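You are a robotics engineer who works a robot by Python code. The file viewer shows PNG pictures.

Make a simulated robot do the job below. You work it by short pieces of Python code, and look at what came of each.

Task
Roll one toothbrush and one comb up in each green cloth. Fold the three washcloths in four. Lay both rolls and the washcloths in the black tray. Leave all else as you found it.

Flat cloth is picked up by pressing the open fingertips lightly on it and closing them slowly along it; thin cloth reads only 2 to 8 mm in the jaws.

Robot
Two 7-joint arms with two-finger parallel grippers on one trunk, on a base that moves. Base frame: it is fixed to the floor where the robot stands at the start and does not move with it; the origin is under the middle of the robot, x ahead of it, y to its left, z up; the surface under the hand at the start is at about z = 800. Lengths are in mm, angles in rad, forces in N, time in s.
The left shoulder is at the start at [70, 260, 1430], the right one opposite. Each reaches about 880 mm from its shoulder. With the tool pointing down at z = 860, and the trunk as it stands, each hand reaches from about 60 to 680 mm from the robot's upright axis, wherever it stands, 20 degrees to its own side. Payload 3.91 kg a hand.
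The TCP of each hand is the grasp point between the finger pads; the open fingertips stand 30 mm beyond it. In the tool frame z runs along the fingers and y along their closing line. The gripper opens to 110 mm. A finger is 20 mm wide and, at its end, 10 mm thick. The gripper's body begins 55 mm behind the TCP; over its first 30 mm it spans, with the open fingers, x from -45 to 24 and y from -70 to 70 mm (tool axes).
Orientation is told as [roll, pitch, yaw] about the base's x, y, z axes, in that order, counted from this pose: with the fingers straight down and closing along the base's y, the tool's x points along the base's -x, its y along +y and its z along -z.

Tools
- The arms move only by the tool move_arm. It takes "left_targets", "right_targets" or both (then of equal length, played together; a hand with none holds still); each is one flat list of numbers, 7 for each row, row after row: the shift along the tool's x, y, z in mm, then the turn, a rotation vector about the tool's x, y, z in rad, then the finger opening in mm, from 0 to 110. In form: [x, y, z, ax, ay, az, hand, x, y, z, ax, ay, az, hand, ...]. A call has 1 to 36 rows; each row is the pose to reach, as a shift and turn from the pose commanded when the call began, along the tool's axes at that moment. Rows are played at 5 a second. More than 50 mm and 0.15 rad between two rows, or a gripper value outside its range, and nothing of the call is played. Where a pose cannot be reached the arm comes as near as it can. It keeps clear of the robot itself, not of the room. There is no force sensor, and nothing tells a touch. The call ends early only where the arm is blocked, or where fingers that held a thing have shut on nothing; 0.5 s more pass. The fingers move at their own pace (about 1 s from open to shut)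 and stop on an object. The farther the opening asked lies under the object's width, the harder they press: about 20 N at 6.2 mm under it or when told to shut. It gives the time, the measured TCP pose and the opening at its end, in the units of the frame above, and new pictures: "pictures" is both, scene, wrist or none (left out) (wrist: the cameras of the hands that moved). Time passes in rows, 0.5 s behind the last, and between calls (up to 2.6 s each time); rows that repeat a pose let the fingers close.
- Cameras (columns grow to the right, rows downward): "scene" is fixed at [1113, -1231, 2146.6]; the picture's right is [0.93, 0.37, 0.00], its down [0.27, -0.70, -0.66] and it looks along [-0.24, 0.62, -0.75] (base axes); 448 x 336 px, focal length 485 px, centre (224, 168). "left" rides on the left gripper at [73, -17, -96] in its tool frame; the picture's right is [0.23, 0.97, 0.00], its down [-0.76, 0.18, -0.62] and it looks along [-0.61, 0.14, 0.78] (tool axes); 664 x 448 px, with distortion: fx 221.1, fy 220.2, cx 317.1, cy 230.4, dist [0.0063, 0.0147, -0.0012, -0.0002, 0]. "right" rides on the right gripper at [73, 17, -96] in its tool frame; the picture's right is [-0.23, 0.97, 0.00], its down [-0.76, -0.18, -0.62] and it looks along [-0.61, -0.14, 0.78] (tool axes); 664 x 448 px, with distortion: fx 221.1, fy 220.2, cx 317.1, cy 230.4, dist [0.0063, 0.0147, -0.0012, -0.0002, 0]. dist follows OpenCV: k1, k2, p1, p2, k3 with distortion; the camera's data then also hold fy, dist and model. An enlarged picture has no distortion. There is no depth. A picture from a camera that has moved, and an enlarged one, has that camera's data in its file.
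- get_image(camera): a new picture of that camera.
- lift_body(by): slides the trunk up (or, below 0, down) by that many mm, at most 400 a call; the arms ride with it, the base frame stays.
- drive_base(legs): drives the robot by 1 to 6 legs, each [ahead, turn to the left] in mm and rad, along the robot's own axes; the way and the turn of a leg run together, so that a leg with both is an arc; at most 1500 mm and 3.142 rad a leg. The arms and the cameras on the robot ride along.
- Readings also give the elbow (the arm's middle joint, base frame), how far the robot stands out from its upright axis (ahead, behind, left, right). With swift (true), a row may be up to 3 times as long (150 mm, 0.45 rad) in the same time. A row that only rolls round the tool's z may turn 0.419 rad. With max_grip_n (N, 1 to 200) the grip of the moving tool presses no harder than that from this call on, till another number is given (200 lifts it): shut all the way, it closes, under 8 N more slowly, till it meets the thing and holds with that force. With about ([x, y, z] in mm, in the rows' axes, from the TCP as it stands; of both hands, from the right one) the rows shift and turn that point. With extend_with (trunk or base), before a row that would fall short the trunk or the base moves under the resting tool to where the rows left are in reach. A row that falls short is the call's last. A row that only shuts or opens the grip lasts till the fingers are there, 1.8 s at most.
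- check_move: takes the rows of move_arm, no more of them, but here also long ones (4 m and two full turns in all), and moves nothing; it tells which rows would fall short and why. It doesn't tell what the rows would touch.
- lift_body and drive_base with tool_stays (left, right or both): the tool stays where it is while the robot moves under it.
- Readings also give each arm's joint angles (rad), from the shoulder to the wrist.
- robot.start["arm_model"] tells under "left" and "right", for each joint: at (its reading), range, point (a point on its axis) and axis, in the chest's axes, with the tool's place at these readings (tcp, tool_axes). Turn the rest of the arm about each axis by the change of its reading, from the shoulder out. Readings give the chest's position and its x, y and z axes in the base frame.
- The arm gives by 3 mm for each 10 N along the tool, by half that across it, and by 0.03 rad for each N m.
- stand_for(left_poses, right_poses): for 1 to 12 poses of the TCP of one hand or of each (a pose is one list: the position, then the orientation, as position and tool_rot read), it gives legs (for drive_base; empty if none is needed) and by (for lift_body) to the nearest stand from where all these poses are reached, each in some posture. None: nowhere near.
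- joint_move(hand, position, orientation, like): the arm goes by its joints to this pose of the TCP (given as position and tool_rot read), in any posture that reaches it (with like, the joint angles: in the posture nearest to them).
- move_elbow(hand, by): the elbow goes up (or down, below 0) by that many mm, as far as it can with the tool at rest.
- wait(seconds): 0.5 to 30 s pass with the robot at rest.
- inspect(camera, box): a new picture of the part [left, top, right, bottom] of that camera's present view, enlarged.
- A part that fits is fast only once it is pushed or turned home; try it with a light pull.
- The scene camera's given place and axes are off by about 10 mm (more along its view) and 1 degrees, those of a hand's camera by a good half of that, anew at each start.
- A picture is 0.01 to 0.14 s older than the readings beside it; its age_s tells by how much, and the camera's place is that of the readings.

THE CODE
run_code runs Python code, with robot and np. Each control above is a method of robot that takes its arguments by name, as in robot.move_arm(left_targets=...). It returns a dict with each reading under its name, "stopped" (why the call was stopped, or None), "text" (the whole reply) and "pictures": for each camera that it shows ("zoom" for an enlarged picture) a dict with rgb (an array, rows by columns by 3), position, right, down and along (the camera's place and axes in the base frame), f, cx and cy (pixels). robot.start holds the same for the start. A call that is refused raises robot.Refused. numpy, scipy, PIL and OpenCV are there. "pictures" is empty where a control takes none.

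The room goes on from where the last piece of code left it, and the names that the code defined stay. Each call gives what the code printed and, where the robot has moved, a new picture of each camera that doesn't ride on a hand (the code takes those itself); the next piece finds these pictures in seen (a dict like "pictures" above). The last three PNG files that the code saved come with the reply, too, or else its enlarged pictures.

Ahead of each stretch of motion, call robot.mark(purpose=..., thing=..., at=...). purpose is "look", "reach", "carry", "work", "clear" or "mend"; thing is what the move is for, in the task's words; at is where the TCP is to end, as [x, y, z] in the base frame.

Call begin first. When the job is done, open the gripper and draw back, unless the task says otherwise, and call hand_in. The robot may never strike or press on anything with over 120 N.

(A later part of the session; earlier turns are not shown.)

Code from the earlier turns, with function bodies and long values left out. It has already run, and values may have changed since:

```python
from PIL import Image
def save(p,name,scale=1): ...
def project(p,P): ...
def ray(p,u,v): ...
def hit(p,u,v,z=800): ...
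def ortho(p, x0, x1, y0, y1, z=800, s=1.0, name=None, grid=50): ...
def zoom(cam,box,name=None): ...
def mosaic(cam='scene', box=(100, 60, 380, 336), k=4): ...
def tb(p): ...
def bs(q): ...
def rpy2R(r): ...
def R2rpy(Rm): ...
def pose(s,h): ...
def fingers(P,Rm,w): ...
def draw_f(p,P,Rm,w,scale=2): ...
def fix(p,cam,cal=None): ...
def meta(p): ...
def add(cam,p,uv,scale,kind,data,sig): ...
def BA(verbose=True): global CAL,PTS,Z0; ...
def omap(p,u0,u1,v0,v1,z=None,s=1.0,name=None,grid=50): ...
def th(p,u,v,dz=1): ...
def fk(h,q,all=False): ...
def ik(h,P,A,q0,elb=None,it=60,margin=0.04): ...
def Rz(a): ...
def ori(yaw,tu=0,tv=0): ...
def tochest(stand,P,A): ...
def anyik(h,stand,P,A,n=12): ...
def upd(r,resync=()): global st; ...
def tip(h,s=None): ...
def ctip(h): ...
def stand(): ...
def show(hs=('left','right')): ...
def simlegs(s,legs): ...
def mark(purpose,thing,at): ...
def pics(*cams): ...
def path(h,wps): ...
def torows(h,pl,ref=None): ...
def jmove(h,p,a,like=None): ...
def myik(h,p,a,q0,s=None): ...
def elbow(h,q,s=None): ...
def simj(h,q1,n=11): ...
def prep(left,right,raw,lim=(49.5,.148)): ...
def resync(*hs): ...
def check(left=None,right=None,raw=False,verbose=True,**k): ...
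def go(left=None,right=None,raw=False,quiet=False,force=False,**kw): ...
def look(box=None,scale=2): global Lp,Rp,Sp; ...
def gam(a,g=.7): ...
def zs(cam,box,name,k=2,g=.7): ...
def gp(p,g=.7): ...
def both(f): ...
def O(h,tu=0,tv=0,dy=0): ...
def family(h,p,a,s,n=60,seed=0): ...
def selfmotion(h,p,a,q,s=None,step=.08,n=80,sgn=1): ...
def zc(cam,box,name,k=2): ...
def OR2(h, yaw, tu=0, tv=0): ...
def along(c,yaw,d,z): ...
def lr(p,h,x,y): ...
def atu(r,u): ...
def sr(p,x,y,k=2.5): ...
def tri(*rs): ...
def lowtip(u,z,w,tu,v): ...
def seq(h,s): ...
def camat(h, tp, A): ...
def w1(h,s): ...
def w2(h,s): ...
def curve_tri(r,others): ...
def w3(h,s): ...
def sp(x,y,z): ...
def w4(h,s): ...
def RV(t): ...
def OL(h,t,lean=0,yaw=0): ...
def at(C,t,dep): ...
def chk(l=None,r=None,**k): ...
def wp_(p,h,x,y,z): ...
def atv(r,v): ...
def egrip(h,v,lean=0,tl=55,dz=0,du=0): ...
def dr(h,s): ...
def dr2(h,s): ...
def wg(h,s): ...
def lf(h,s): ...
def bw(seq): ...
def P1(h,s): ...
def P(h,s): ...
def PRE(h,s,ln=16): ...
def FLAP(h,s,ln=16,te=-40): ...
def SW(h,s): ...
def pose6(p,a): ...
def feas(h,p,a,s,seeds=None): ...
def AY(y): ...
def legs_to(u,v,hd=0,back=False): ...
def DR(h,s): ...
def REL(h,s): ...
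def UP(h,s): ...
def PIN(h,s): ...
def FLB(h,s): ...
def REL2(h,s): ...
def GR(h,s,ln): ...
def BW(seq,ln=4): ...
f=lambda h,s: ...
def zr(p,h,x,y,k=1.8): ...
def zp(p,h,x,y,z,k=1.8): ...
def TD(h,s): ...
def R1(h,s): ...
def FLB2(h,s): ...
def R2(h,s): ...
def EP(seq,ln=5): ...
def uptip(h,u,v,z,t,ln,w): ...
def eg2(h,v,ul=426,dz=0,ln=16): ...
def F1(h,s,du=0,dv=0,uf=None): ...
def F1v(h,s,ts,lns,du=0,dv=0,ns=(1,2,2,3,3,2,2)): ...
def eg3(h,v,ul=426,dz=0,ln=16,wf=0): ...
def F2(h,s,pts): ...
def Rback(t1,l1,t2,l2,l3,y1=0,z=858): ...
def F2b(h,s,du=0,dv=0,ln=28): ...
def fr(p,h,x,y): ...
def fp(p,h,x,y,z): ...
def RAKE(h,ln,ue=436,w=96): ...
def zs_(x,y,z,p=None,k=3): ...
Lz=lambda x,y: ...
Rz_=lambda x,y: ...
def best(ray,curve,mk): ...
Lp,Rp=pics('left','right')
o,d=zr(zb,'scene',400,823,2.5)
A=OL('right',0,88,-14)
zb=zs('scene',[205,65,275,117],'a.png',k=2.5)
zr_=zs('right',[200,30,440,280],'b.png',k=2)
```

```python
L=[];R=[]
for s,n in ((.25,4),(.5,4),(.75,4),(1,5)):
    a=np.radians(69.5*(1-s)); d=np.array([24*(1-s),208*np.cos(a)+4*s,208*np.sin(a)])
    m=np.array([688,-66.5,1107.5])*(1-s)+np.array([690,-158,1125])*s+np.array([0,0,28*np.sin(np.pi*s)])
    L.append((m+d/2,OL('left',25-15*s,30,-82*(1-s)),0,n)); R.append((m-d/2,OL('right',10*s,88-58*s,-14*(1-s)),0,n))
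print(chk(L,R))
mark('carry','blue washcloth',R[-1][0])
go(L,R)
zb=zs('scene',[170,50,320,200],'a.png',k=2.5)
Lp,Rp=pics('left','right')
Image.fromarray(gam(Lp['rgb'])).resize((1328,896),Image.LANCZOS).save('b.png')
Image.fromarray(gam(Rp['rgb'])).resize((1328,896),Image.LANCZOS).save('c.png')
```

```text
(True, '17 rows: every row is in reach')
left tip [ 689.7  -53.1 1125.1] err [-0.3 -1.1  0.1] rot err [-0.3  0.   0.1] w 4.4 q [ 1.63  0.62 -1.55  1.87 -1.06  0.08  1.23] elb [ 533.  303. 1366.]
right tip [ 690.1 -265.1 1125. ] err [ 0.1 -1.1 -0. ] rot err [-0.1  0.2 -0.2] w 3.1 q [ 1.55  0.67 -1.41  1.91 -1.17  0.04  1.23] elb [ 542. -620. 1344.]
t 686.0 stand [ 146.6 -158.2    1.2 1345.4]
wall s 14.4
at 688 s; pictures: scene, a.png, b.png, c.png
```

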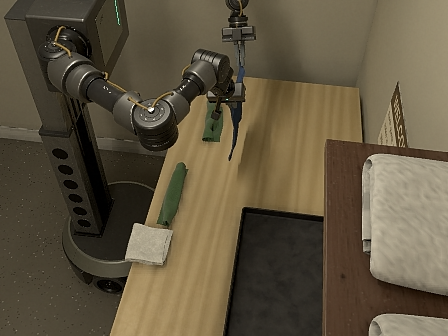

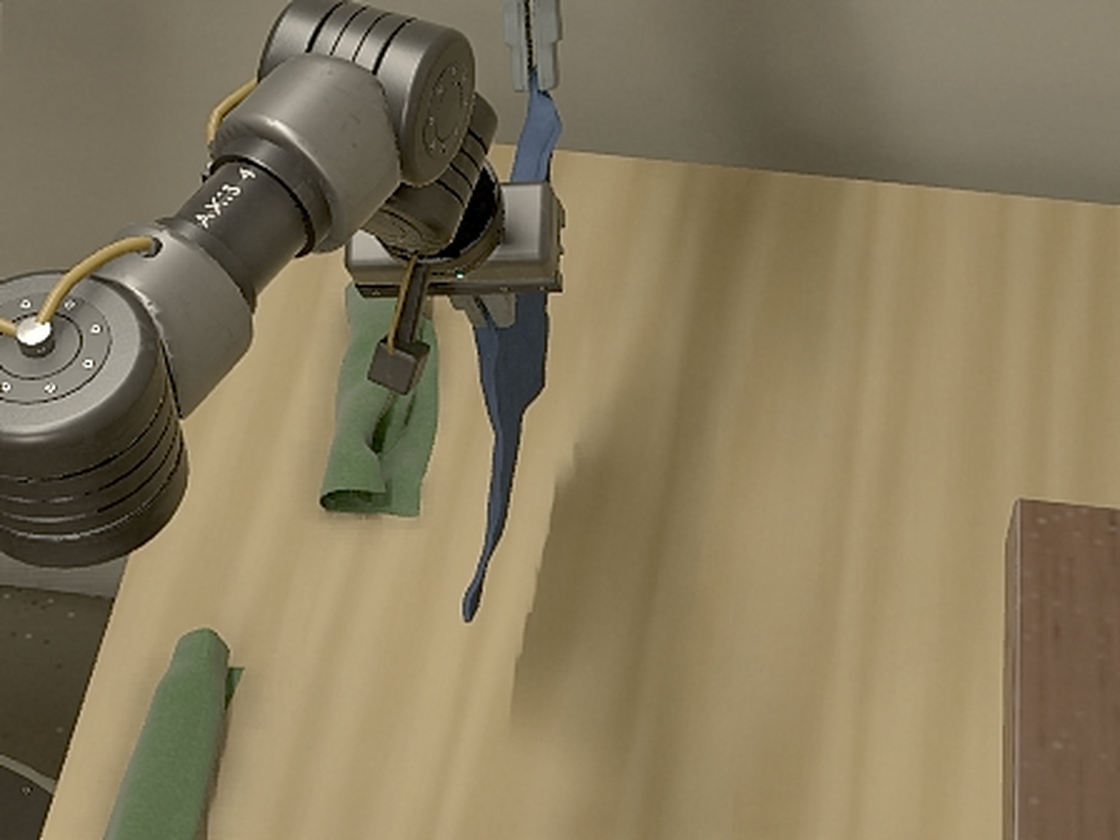

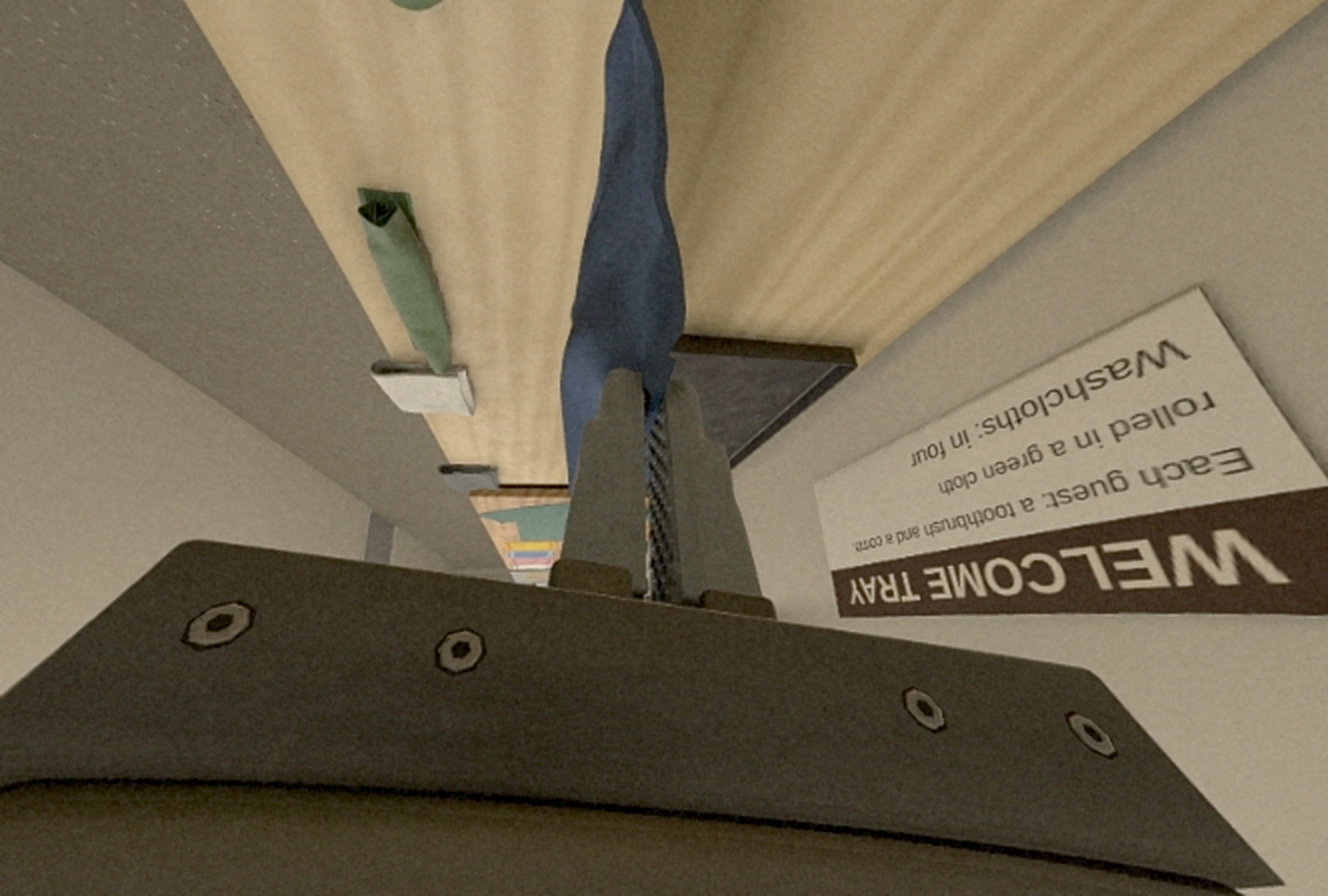

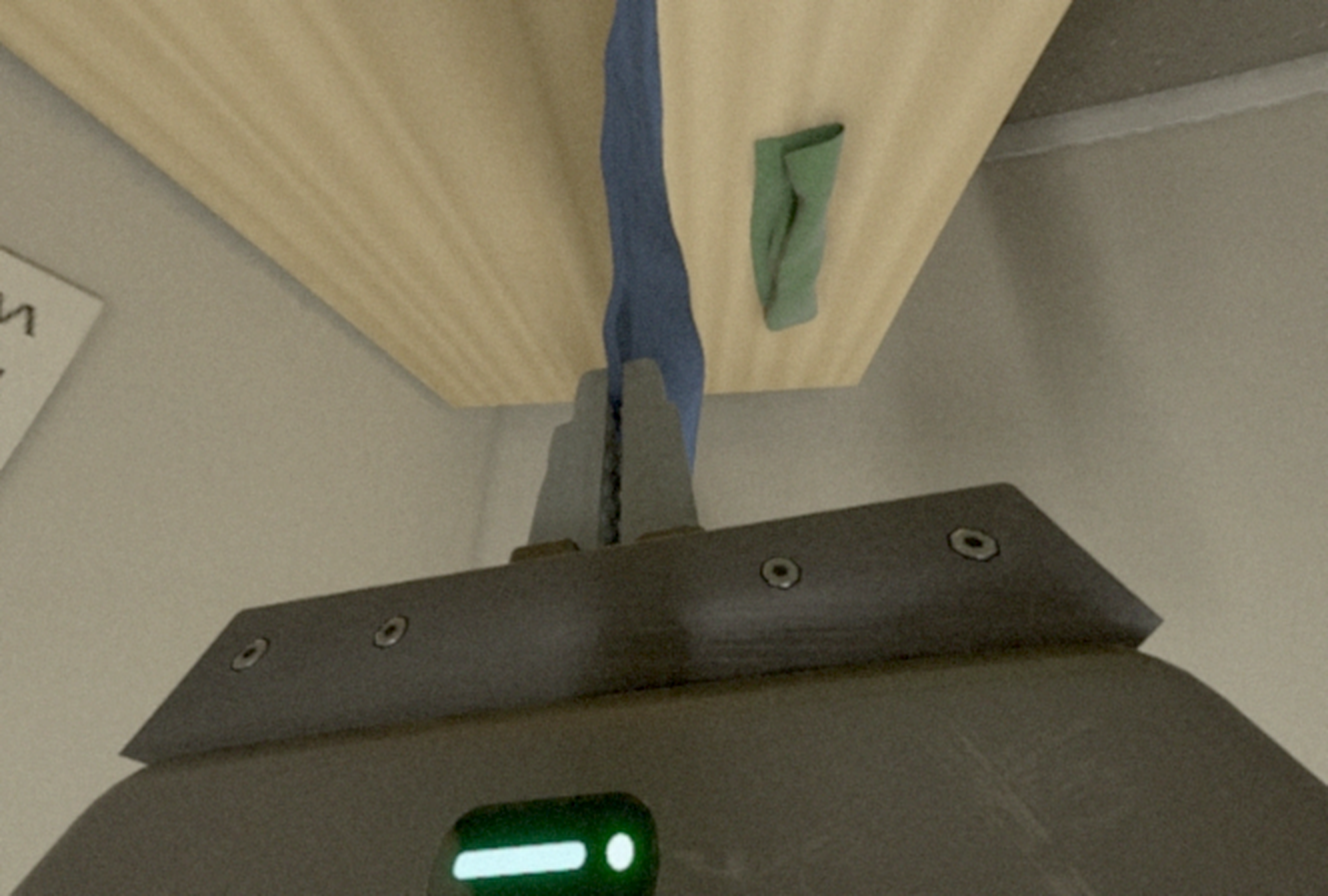

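```python
mark('carry','blue washcloth',(685,-858,1125))
legs=legs_to(140,-858); print(legs)
r=robot.drive_base(legs=legs); upd(r,('left','right')); show()
Lp,Rp=pics('left','right')
Image.fromarray(gam(Lp['rgb'])).resize((1328,896),Image.LANCZOS).save('b.png')
Image.fromarray(gam(Rp['rgb'])).resize((1328,896),Image.LANCZOS).save('c.png')
```

```text
[[0.0, -1.601764205244244], [699.8297639546983, 0.0], [0.0, 1.580237077739308]]
left tip [ 681.9 -772.6 1125.1] err [0. 0. 0.] rot err [0. 0. 0.] w 4.7 q [ 1.63  0.61 -1.54  1.87 -1.06  0.08  1.23] elb [ 536. -411. 1366.]
right tip [ 675.3 -984.6 1124.7] err [0. 0. 0.] rot err [0. 0. 0.] w 3.1 q [ 1.55  0.67 -1.41  1.91 -1.17  0.04  1.22] elb [  517. -1335.  1344.]
t 700.3 stand [ 135.9 -861.2   -0.5 1345.4]
at 702 s; pictures: scene, b.png, c.png
```

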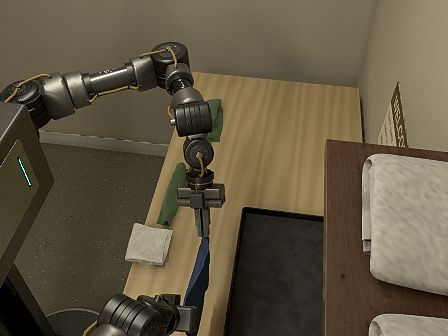

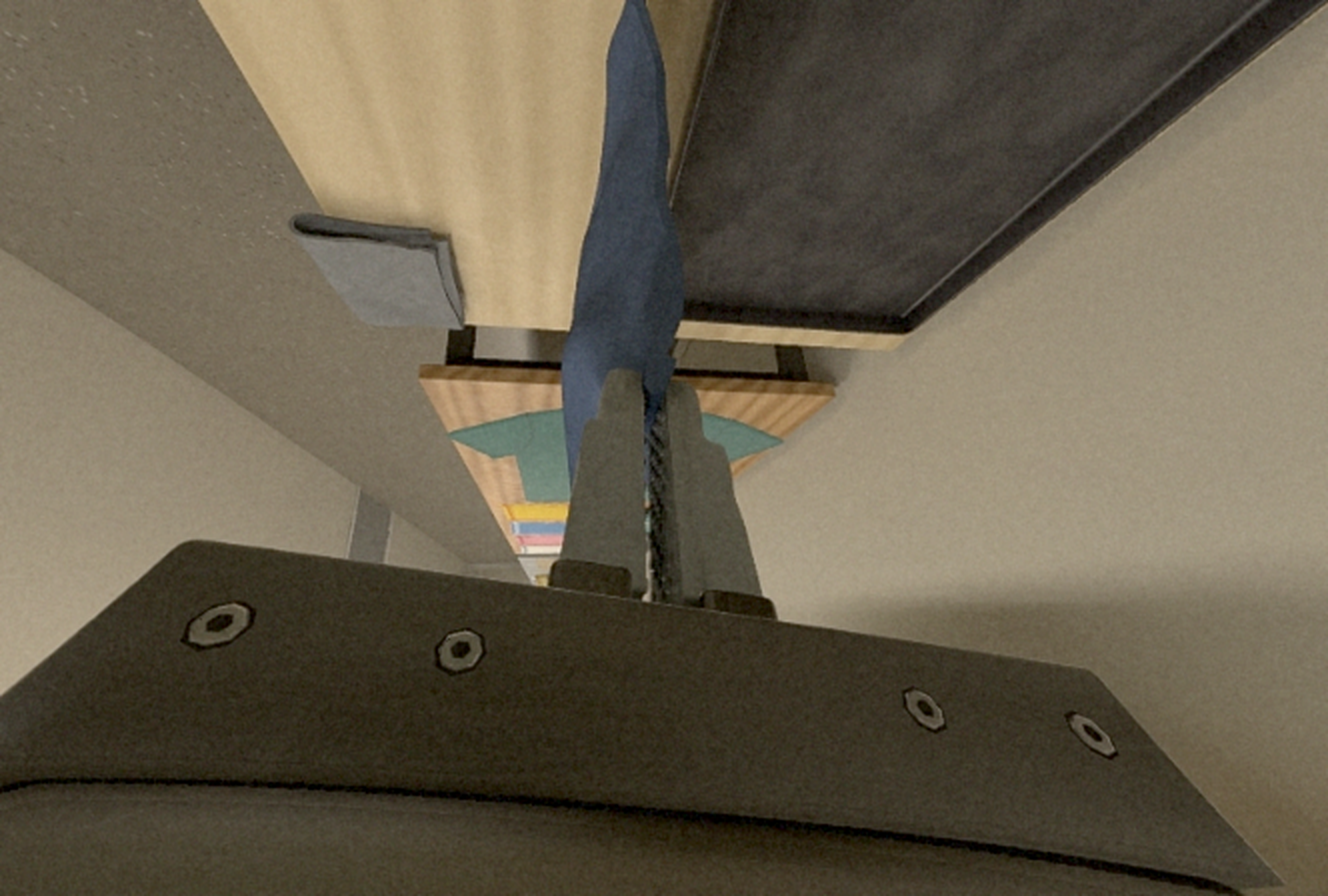

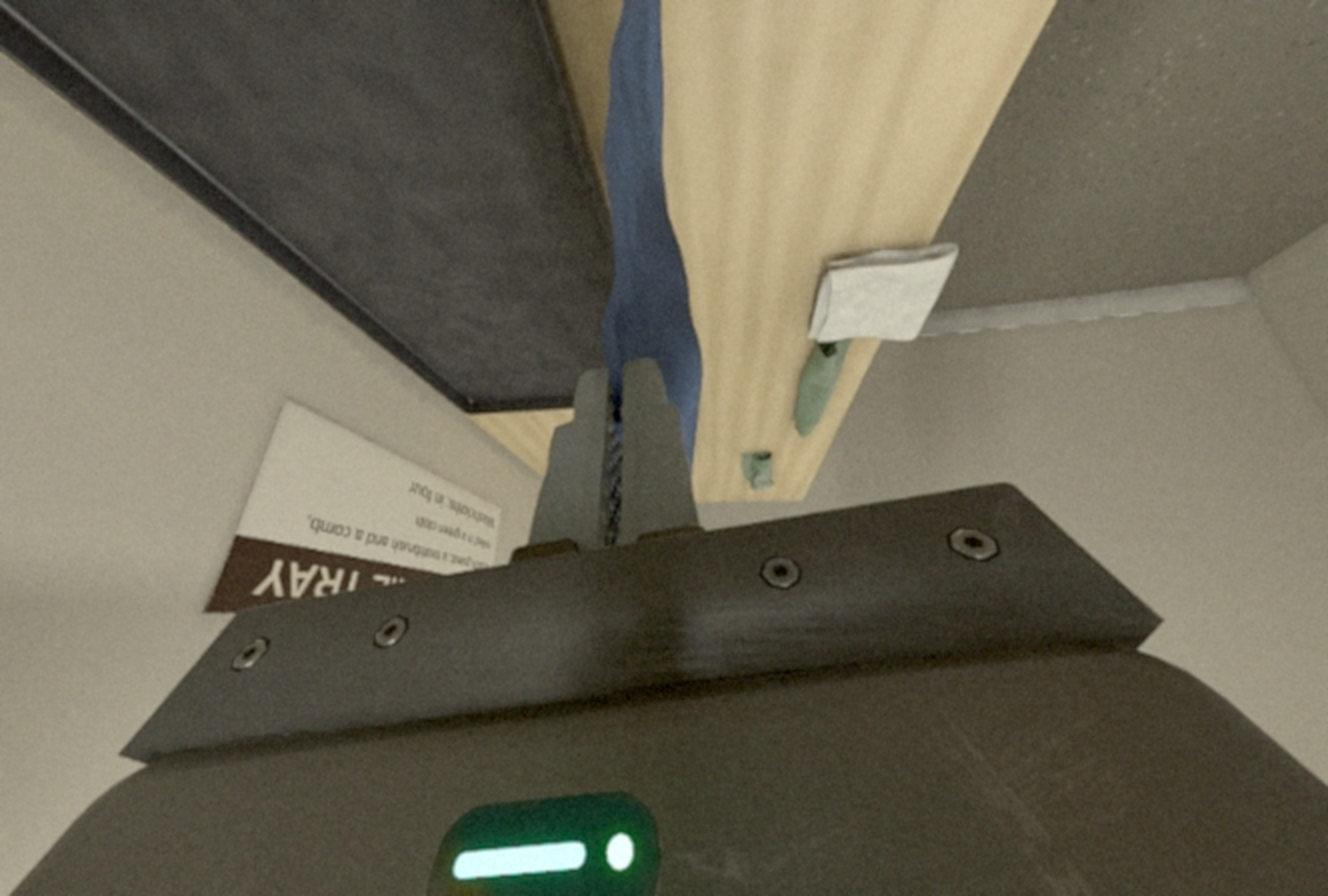

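```python
vc=-857; VG={'left':vc+108,'right':vc-108}
seq=[(712,1075,12,30,3),(708,1048,14,30,2),(680,1028,16,30,2),(630,990,22,30,3),(570,938,30,30,3),(505,882,40,27,3),(460,845,48,24,3),(432,824,52,22,3)]
L,R=both(lambda h,s:[((u,VG[h],z),OL(h,t,ln),0,n) for u,z,t,ln,n in seq])
print(chk(L,R))
mark('work','blue washcloth',(432,vc,824))
go(L,R)
Lp,Rp=pics('left','right')
Image.fromarray(gam(Lp['rgb'])).resize((1328,896),Image.LANCZOS).save('b.png')
Image.fromarray(gam(Rp['rgb'])).resize((1328,896),Image.LANCZOS).save('c.png')
```

```text
(True, '22 rows: every row is in reach')
left tip [ 431.8 -749.1  823.8] err [-0.2 -0.1 -0.2] rot err [-0.2  0.1 -0. ] w 4.4 q [ 0.02  0.64 -1.61  2.05  1.05 -0.53 -1.12] elb [ 215. -401. 1023.]
right tip [ 432.  -965.5  824.4] err [-0.  -0.5  0.4] rot err [-0.  -0.  -0.3] w 2.9 q [-0.05  0.61 -1.49  2.05  0.96 -0.53 -1.16] elb [  187. -1312.  1017.]
t 706.6 stand [ 136.1 -860.7   -0.6 1345.2]
wall s 15.5
at 707 s; pictures: scene, b.png, c.png
```

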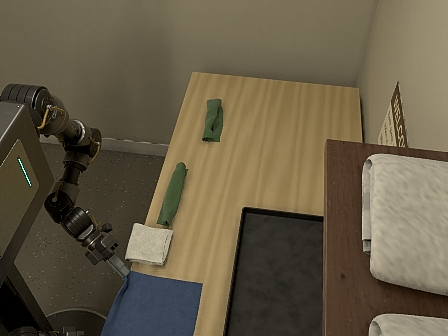

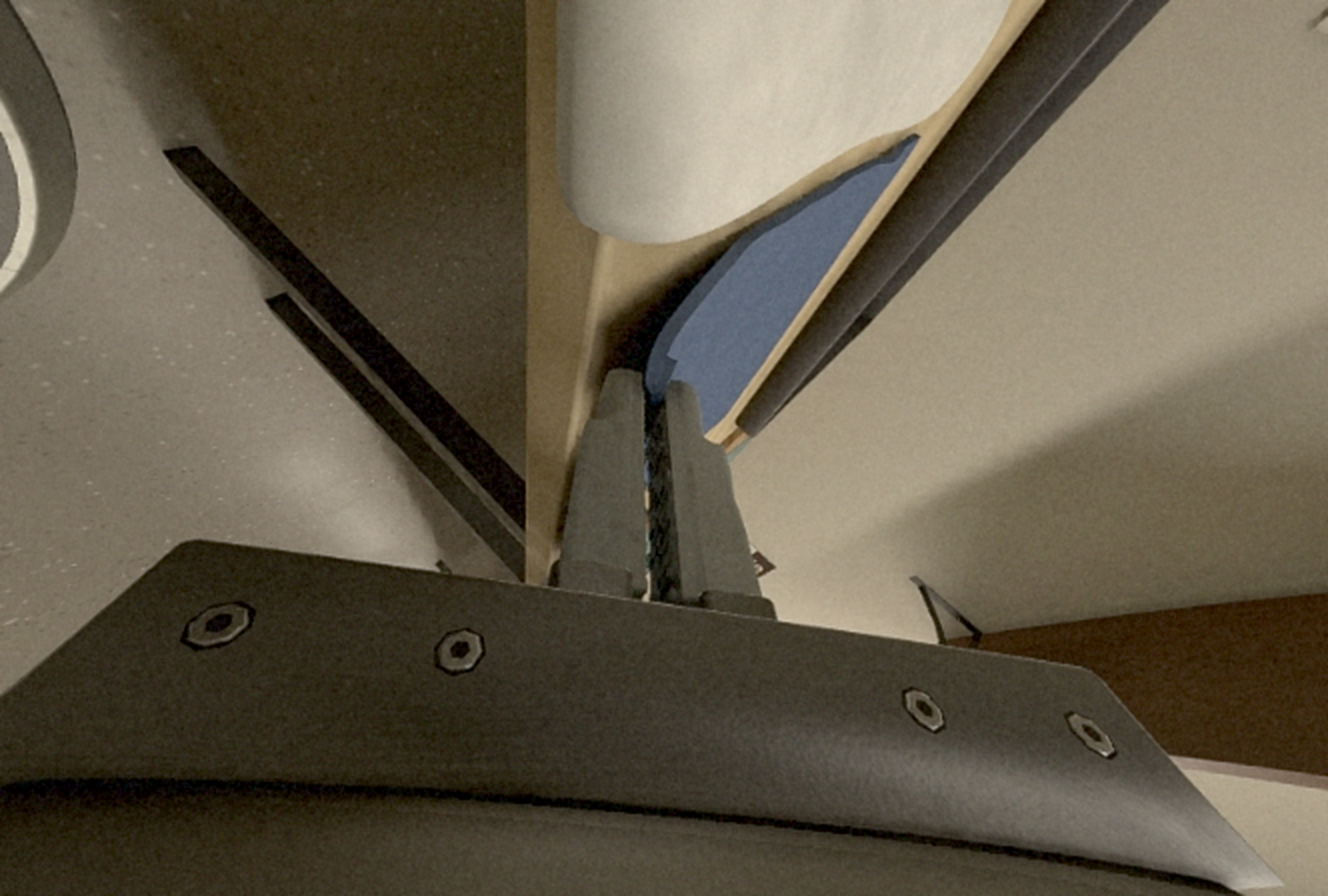

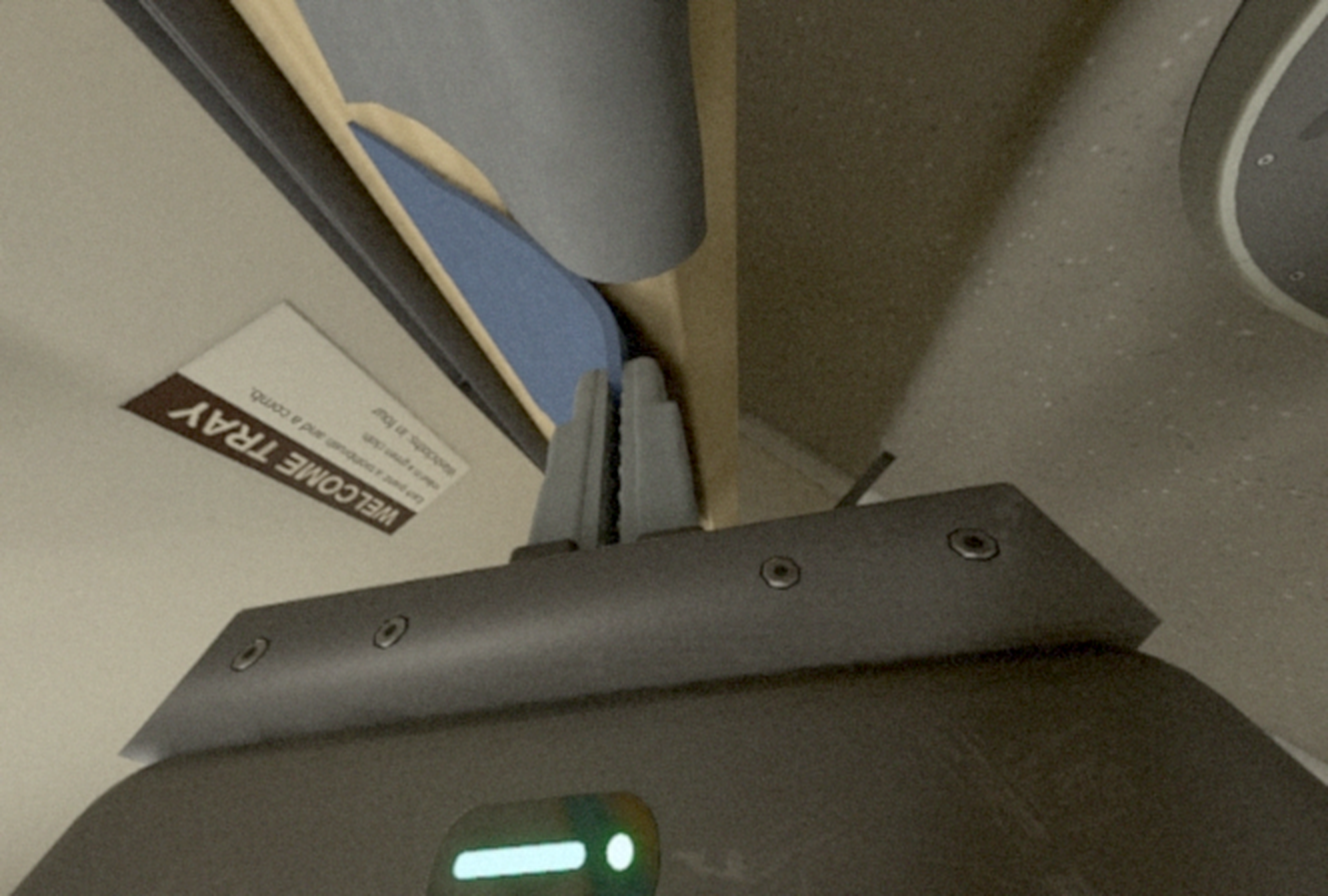

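```python
Sp=zoom('scene',[90,245,210,335]); Image.fromarray(gam(Sp['rgb'])).resize((1120,840),Image.LANCZOS).save('c.png')
print(tri(fr(Lp,'left',918,135),fr(Rp,'right',556,425)))
print('R far corner',fp(Rp,'right',350,122,803),'L far corner',fp(Lp,'left',918,135,803))
zl=zs('left',[290,130,400,230],'a.png',k=2)
zr_=zs('right',[250,130,360,230],'b.png',k=2)
```

```text
(array([ 640.7, -725.5,  804.7]), [0.6, 0.6])
R far corner [ 660.4 -990.9  803. ] L far corner [ 652.8 -729.   803. ]
at 707 s; pictures: c.png, a.png, b.png
```

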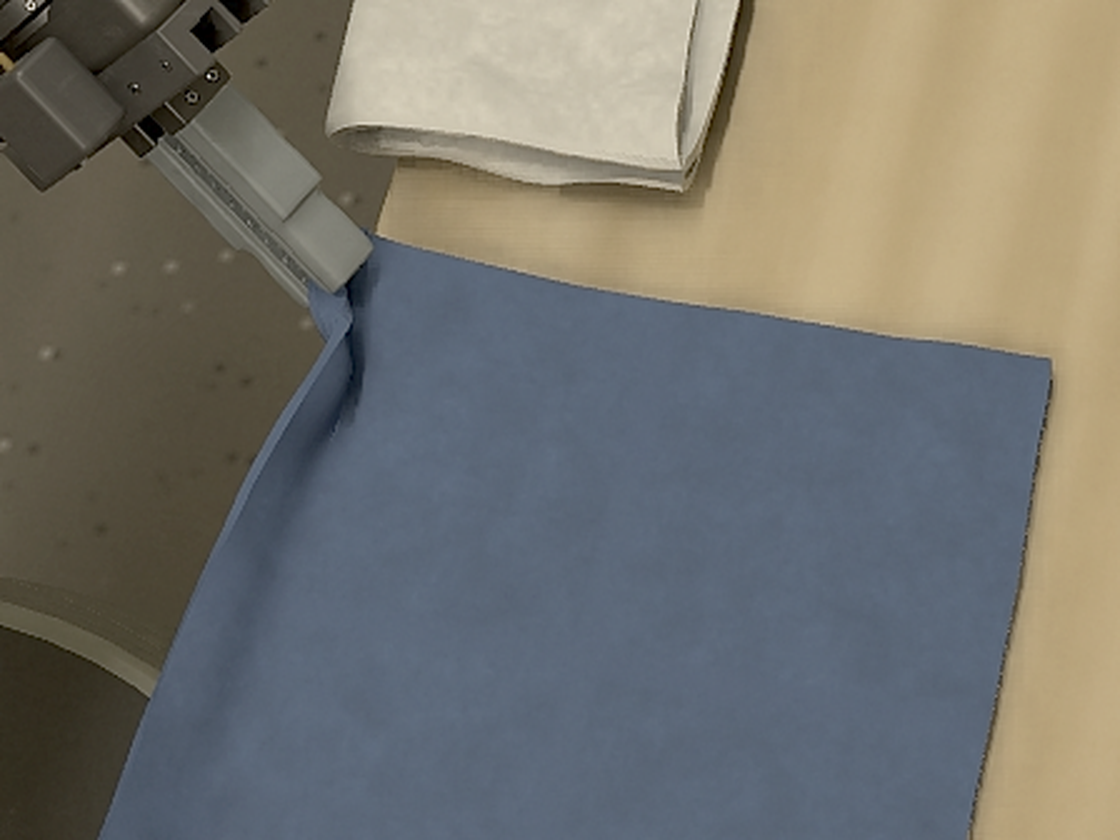

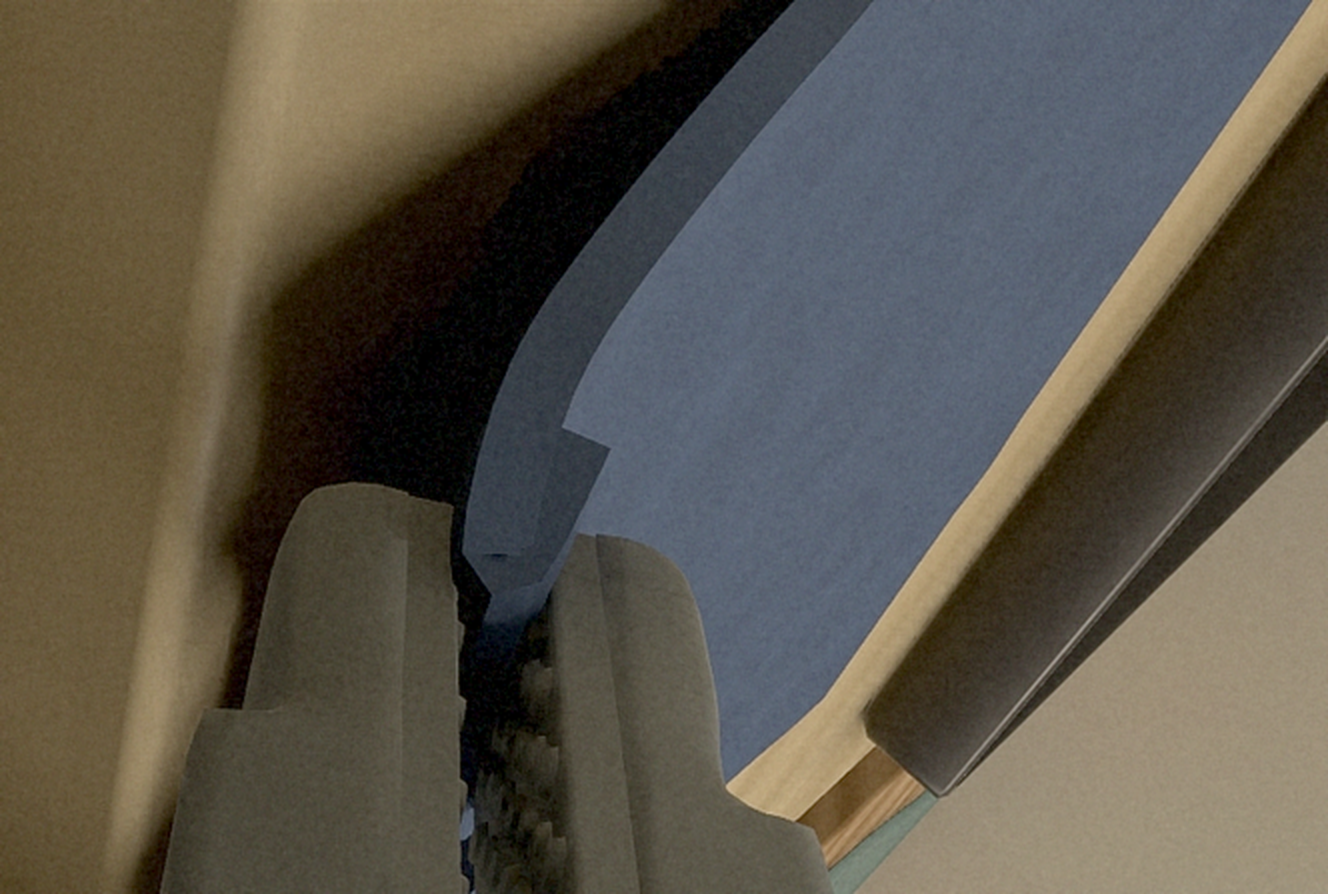

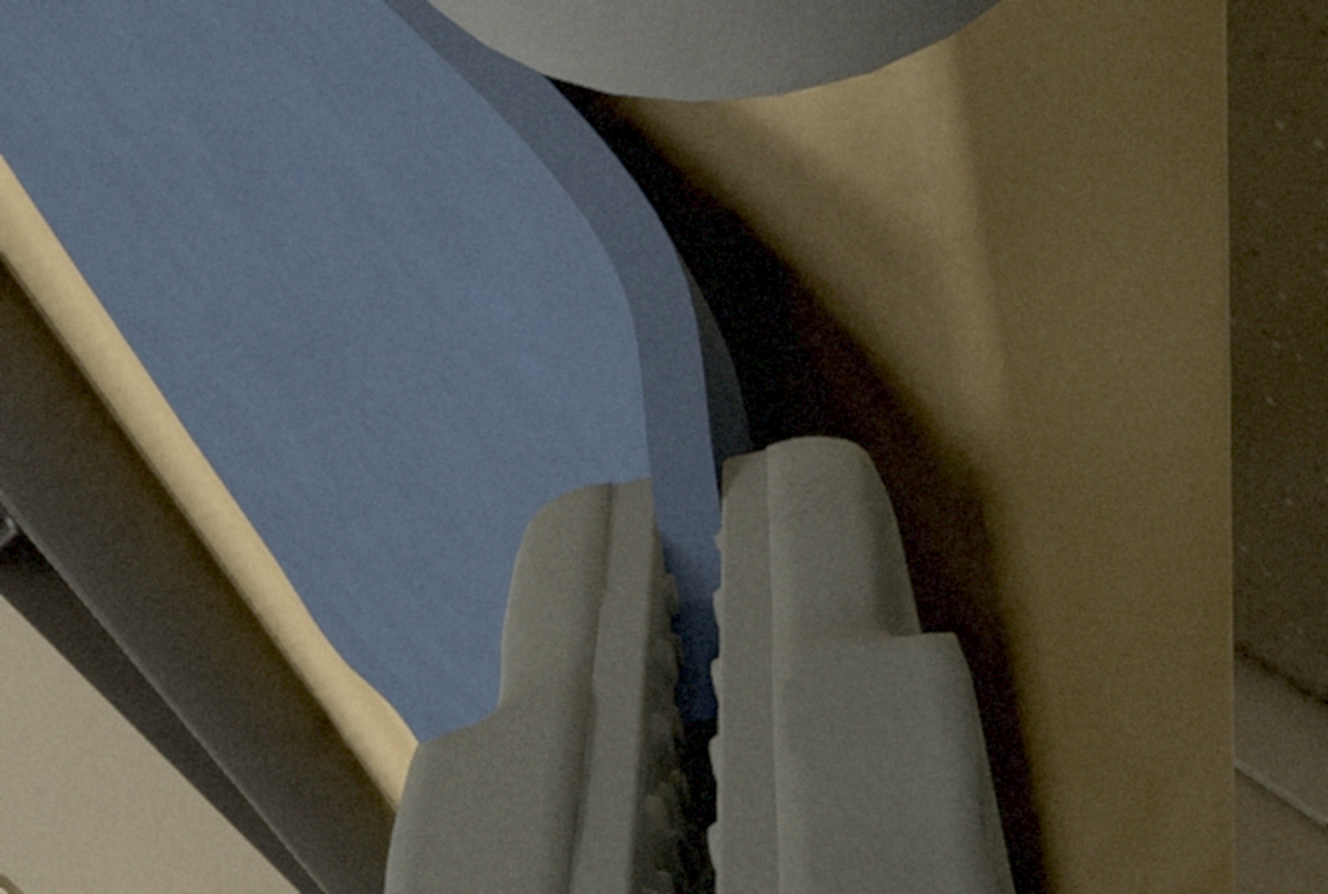

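```python
print(sp(1050,360,803),sp(975,835,803),sp(600,290,803))
seq=[(445,846,46,25,2),(472,874,35,28,2),(515,890,20,32,3),(566,880,3,30,3),(598,856,-10,27,2)]
L,R=both(lambda h,s:[((u+(0 if s>0 else 8*(u-432)/166),VG[h],z),OL(h,t,ln),0,n) for u,z,t,ln,n in seq])
print(chk(L,R))
mark('work','blue washcloth',(620,vc,821))
go(L,R)
look([90,245,210,335])
```

```text
[ 664.9 -732.8  803. ] [ 669.8 -894.7  803. ] [ 512.2 -729.5  803. ]
(True, '12 rows: every row is in reach')
left tip [ 598.5 -749.   856. ] err [ 0.5  0.  -0. ] rot err [ 0.  -0.2  0.1] w 4.4 q [ 1.19  0.54 -1.76  1.57 -0.87  0.07  1.01] elb [ 524. -436. 1214.]
right tip [ 606.5 -964.7  855.4] err [ 0.5  0.3 -0.6] rot err [ 0.  -0.2 -0.2] w 2.9 q [ 1.13  0.49 -1.63  1.49 -0.98  0.05  0.94] elb [  516. -1275.  1195.]
t 710.2 stand [ 135.3 -860.5   -0.6 1345.3]
wall s 13.5
at 711 s; pictures: scene, a.png, b.png, c.png
```

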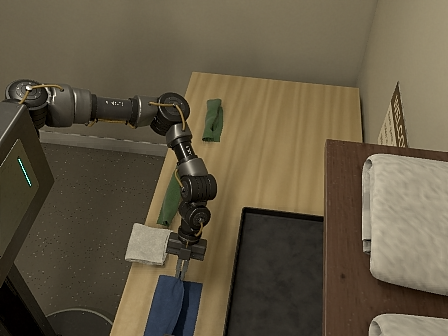

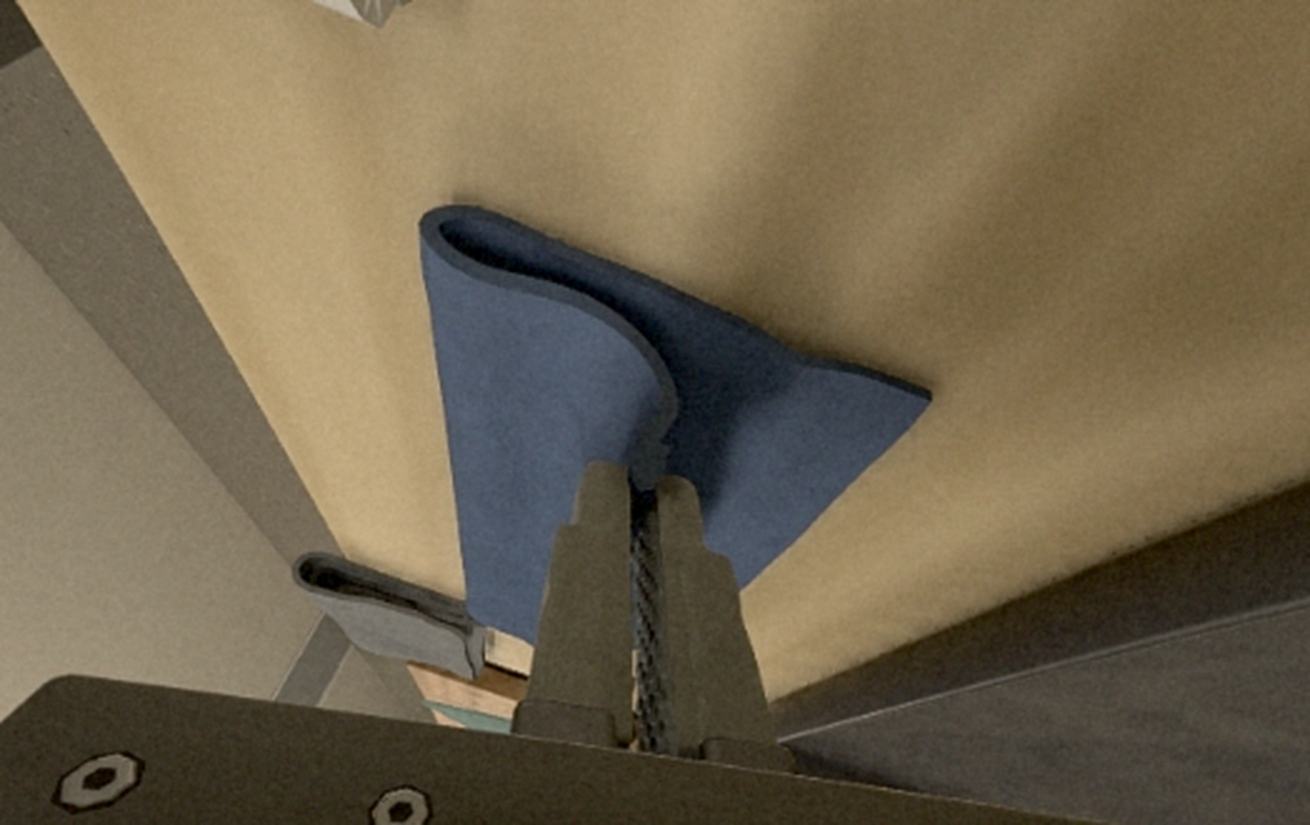

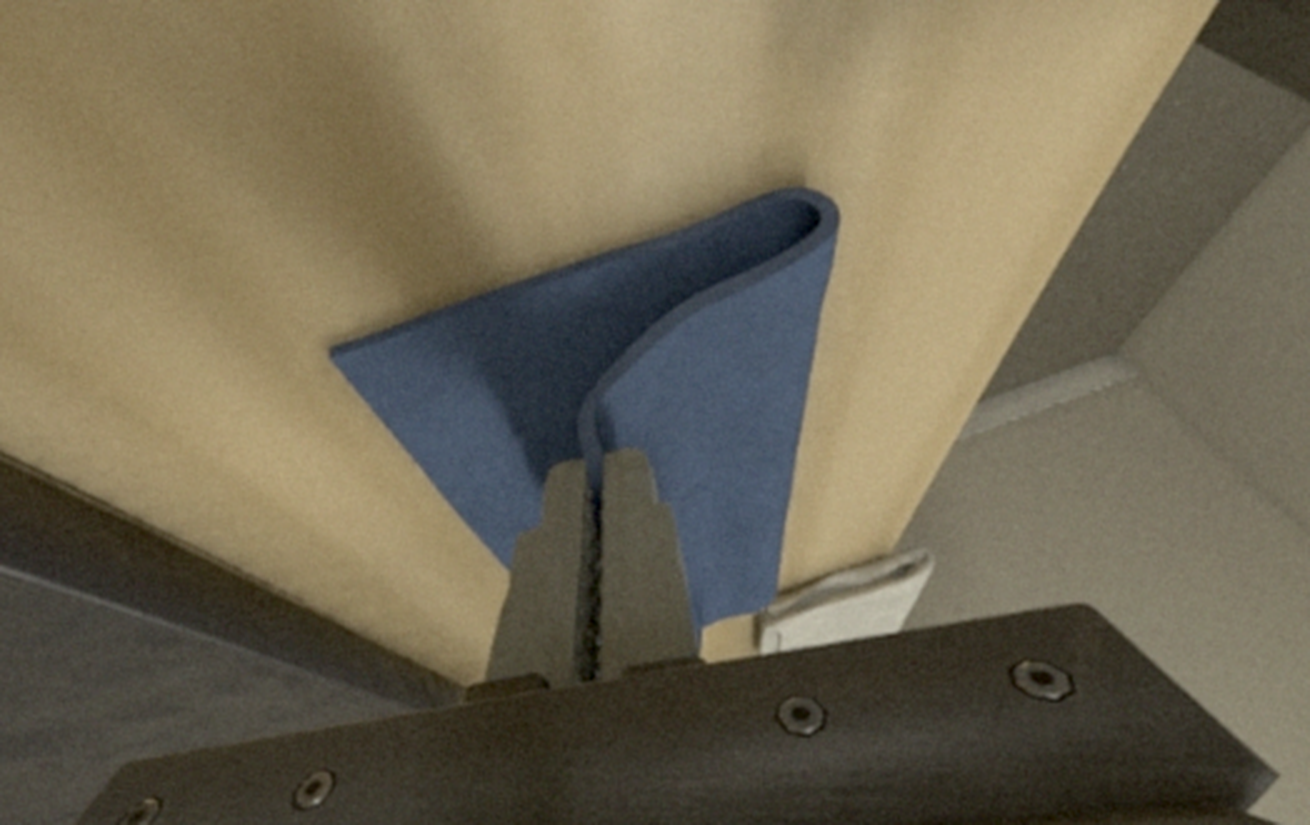

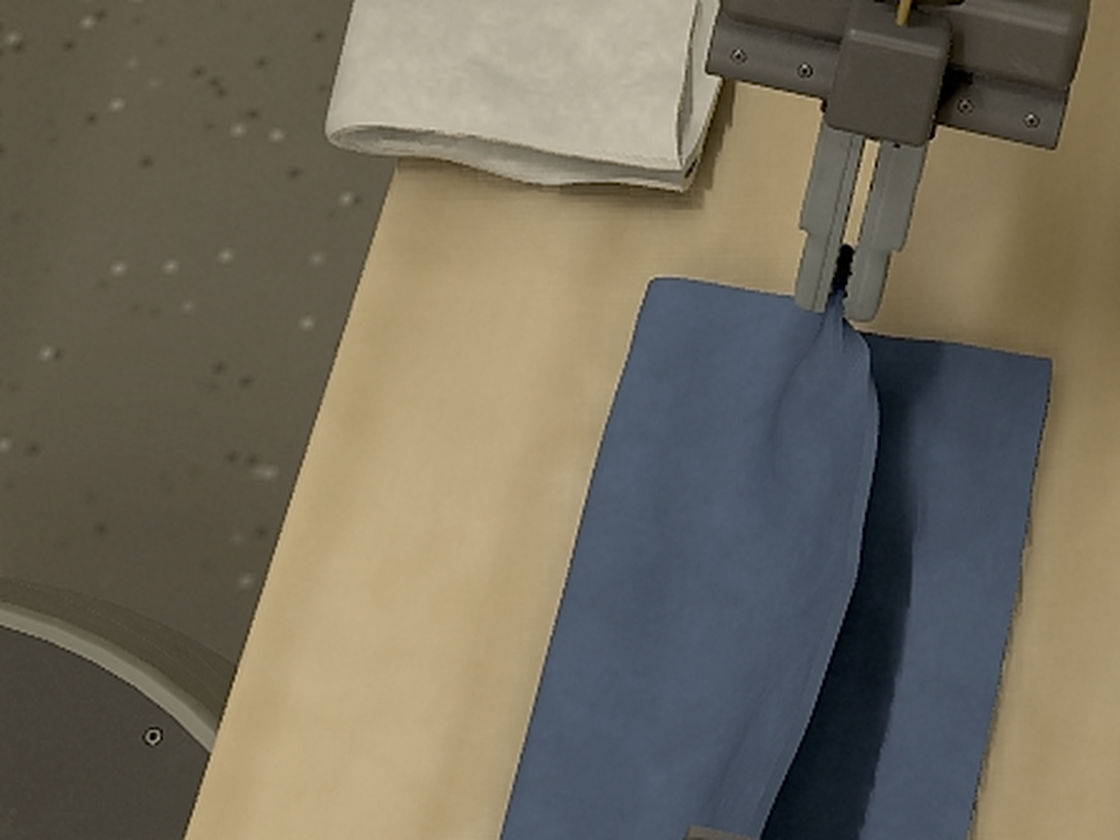

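```python
print('L far',wp_(Lp,'left',930,400,803.5),'R far',wp_(Rp,'right',332,357,803.5), 'scene L far',sp(1050,360,803.5))
print('L fold',wp_(Lp,'left',420,225,809),'R fold',wp_(Rp,'right',839,215,809),'scene fold',sp(651,283,810),sp(500,835,810))
print(tri(lr(Lp,'left',422,225),sr(Sp,651,283)),tri(lr(Lp,'left',930,400),sr(Sp,1050,360)))
print(tri(lr(Lp,'left',466,612),lr(Rp,'right',839,215)),tri(lr(Lp,'left',420,225),lr(Rp,'right',778,605)))
```

```text
L far [ 662.9 -731.5  803.5] R far [ 661.9 -989.7  803.5] scene L far [ 664.9 -733.1  803.5]
L fold [ 526.2 -733.5  809. ] R fold [ 525.  -977.9  809. ] scene fold [ 530.  -728.2  810. ] [ 527.8 -918.6  810. ]
(array([ 530. , -729.7,  813.4]), [0.7, 0.7]) (array([ 664.3, -732.5,  801.9]), [0.5, 0.5])
(array([ 529.9, -985.2,  818.5]), [0.7, 0.7]) (array([ 531.5, -724.7,  820.3]), [0.9, 0.9])
at 711 s; pictures: none, as the robot has not moved
```

```python
E={'left':628,'right':636}
L,R=both(lambda h,s:[((E[h]-12,VG[h]-(0 if s>0 else 1),838),OL(h,-16,24),0,1),((E[h],VG[h]-(0 if s>0 else 2),821),OL(h,-20,22),0,2)])
go(L,R)
look([90,245,210,335])
```

```text
left tip [ 628.  -749.1  820.9] err [-0.  -0.1 -0.1] rot err [ 0.1 -0.2  0. ] w 4.4 q [ 1.21  0.31 -1.85  1.1  -1.    0.37  0.89] elb [ 552. -518. 1205.]
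right tip [ 636.  -967.5  821.1] err [-0.  -0.5  0.1] rot err [-0.1  0.1  0. ] w 2.9 q [ 1.17  0.24 -1.76  0.96 -1.12  0.35  0.78] elb [  546. -1185.  1194.]
t 712.2 stand [ 136.3 -860.5   -0.6 1345.3]
wall s 5.2
at 712 s; pictures: scene, a.png, b.png, c.png
```

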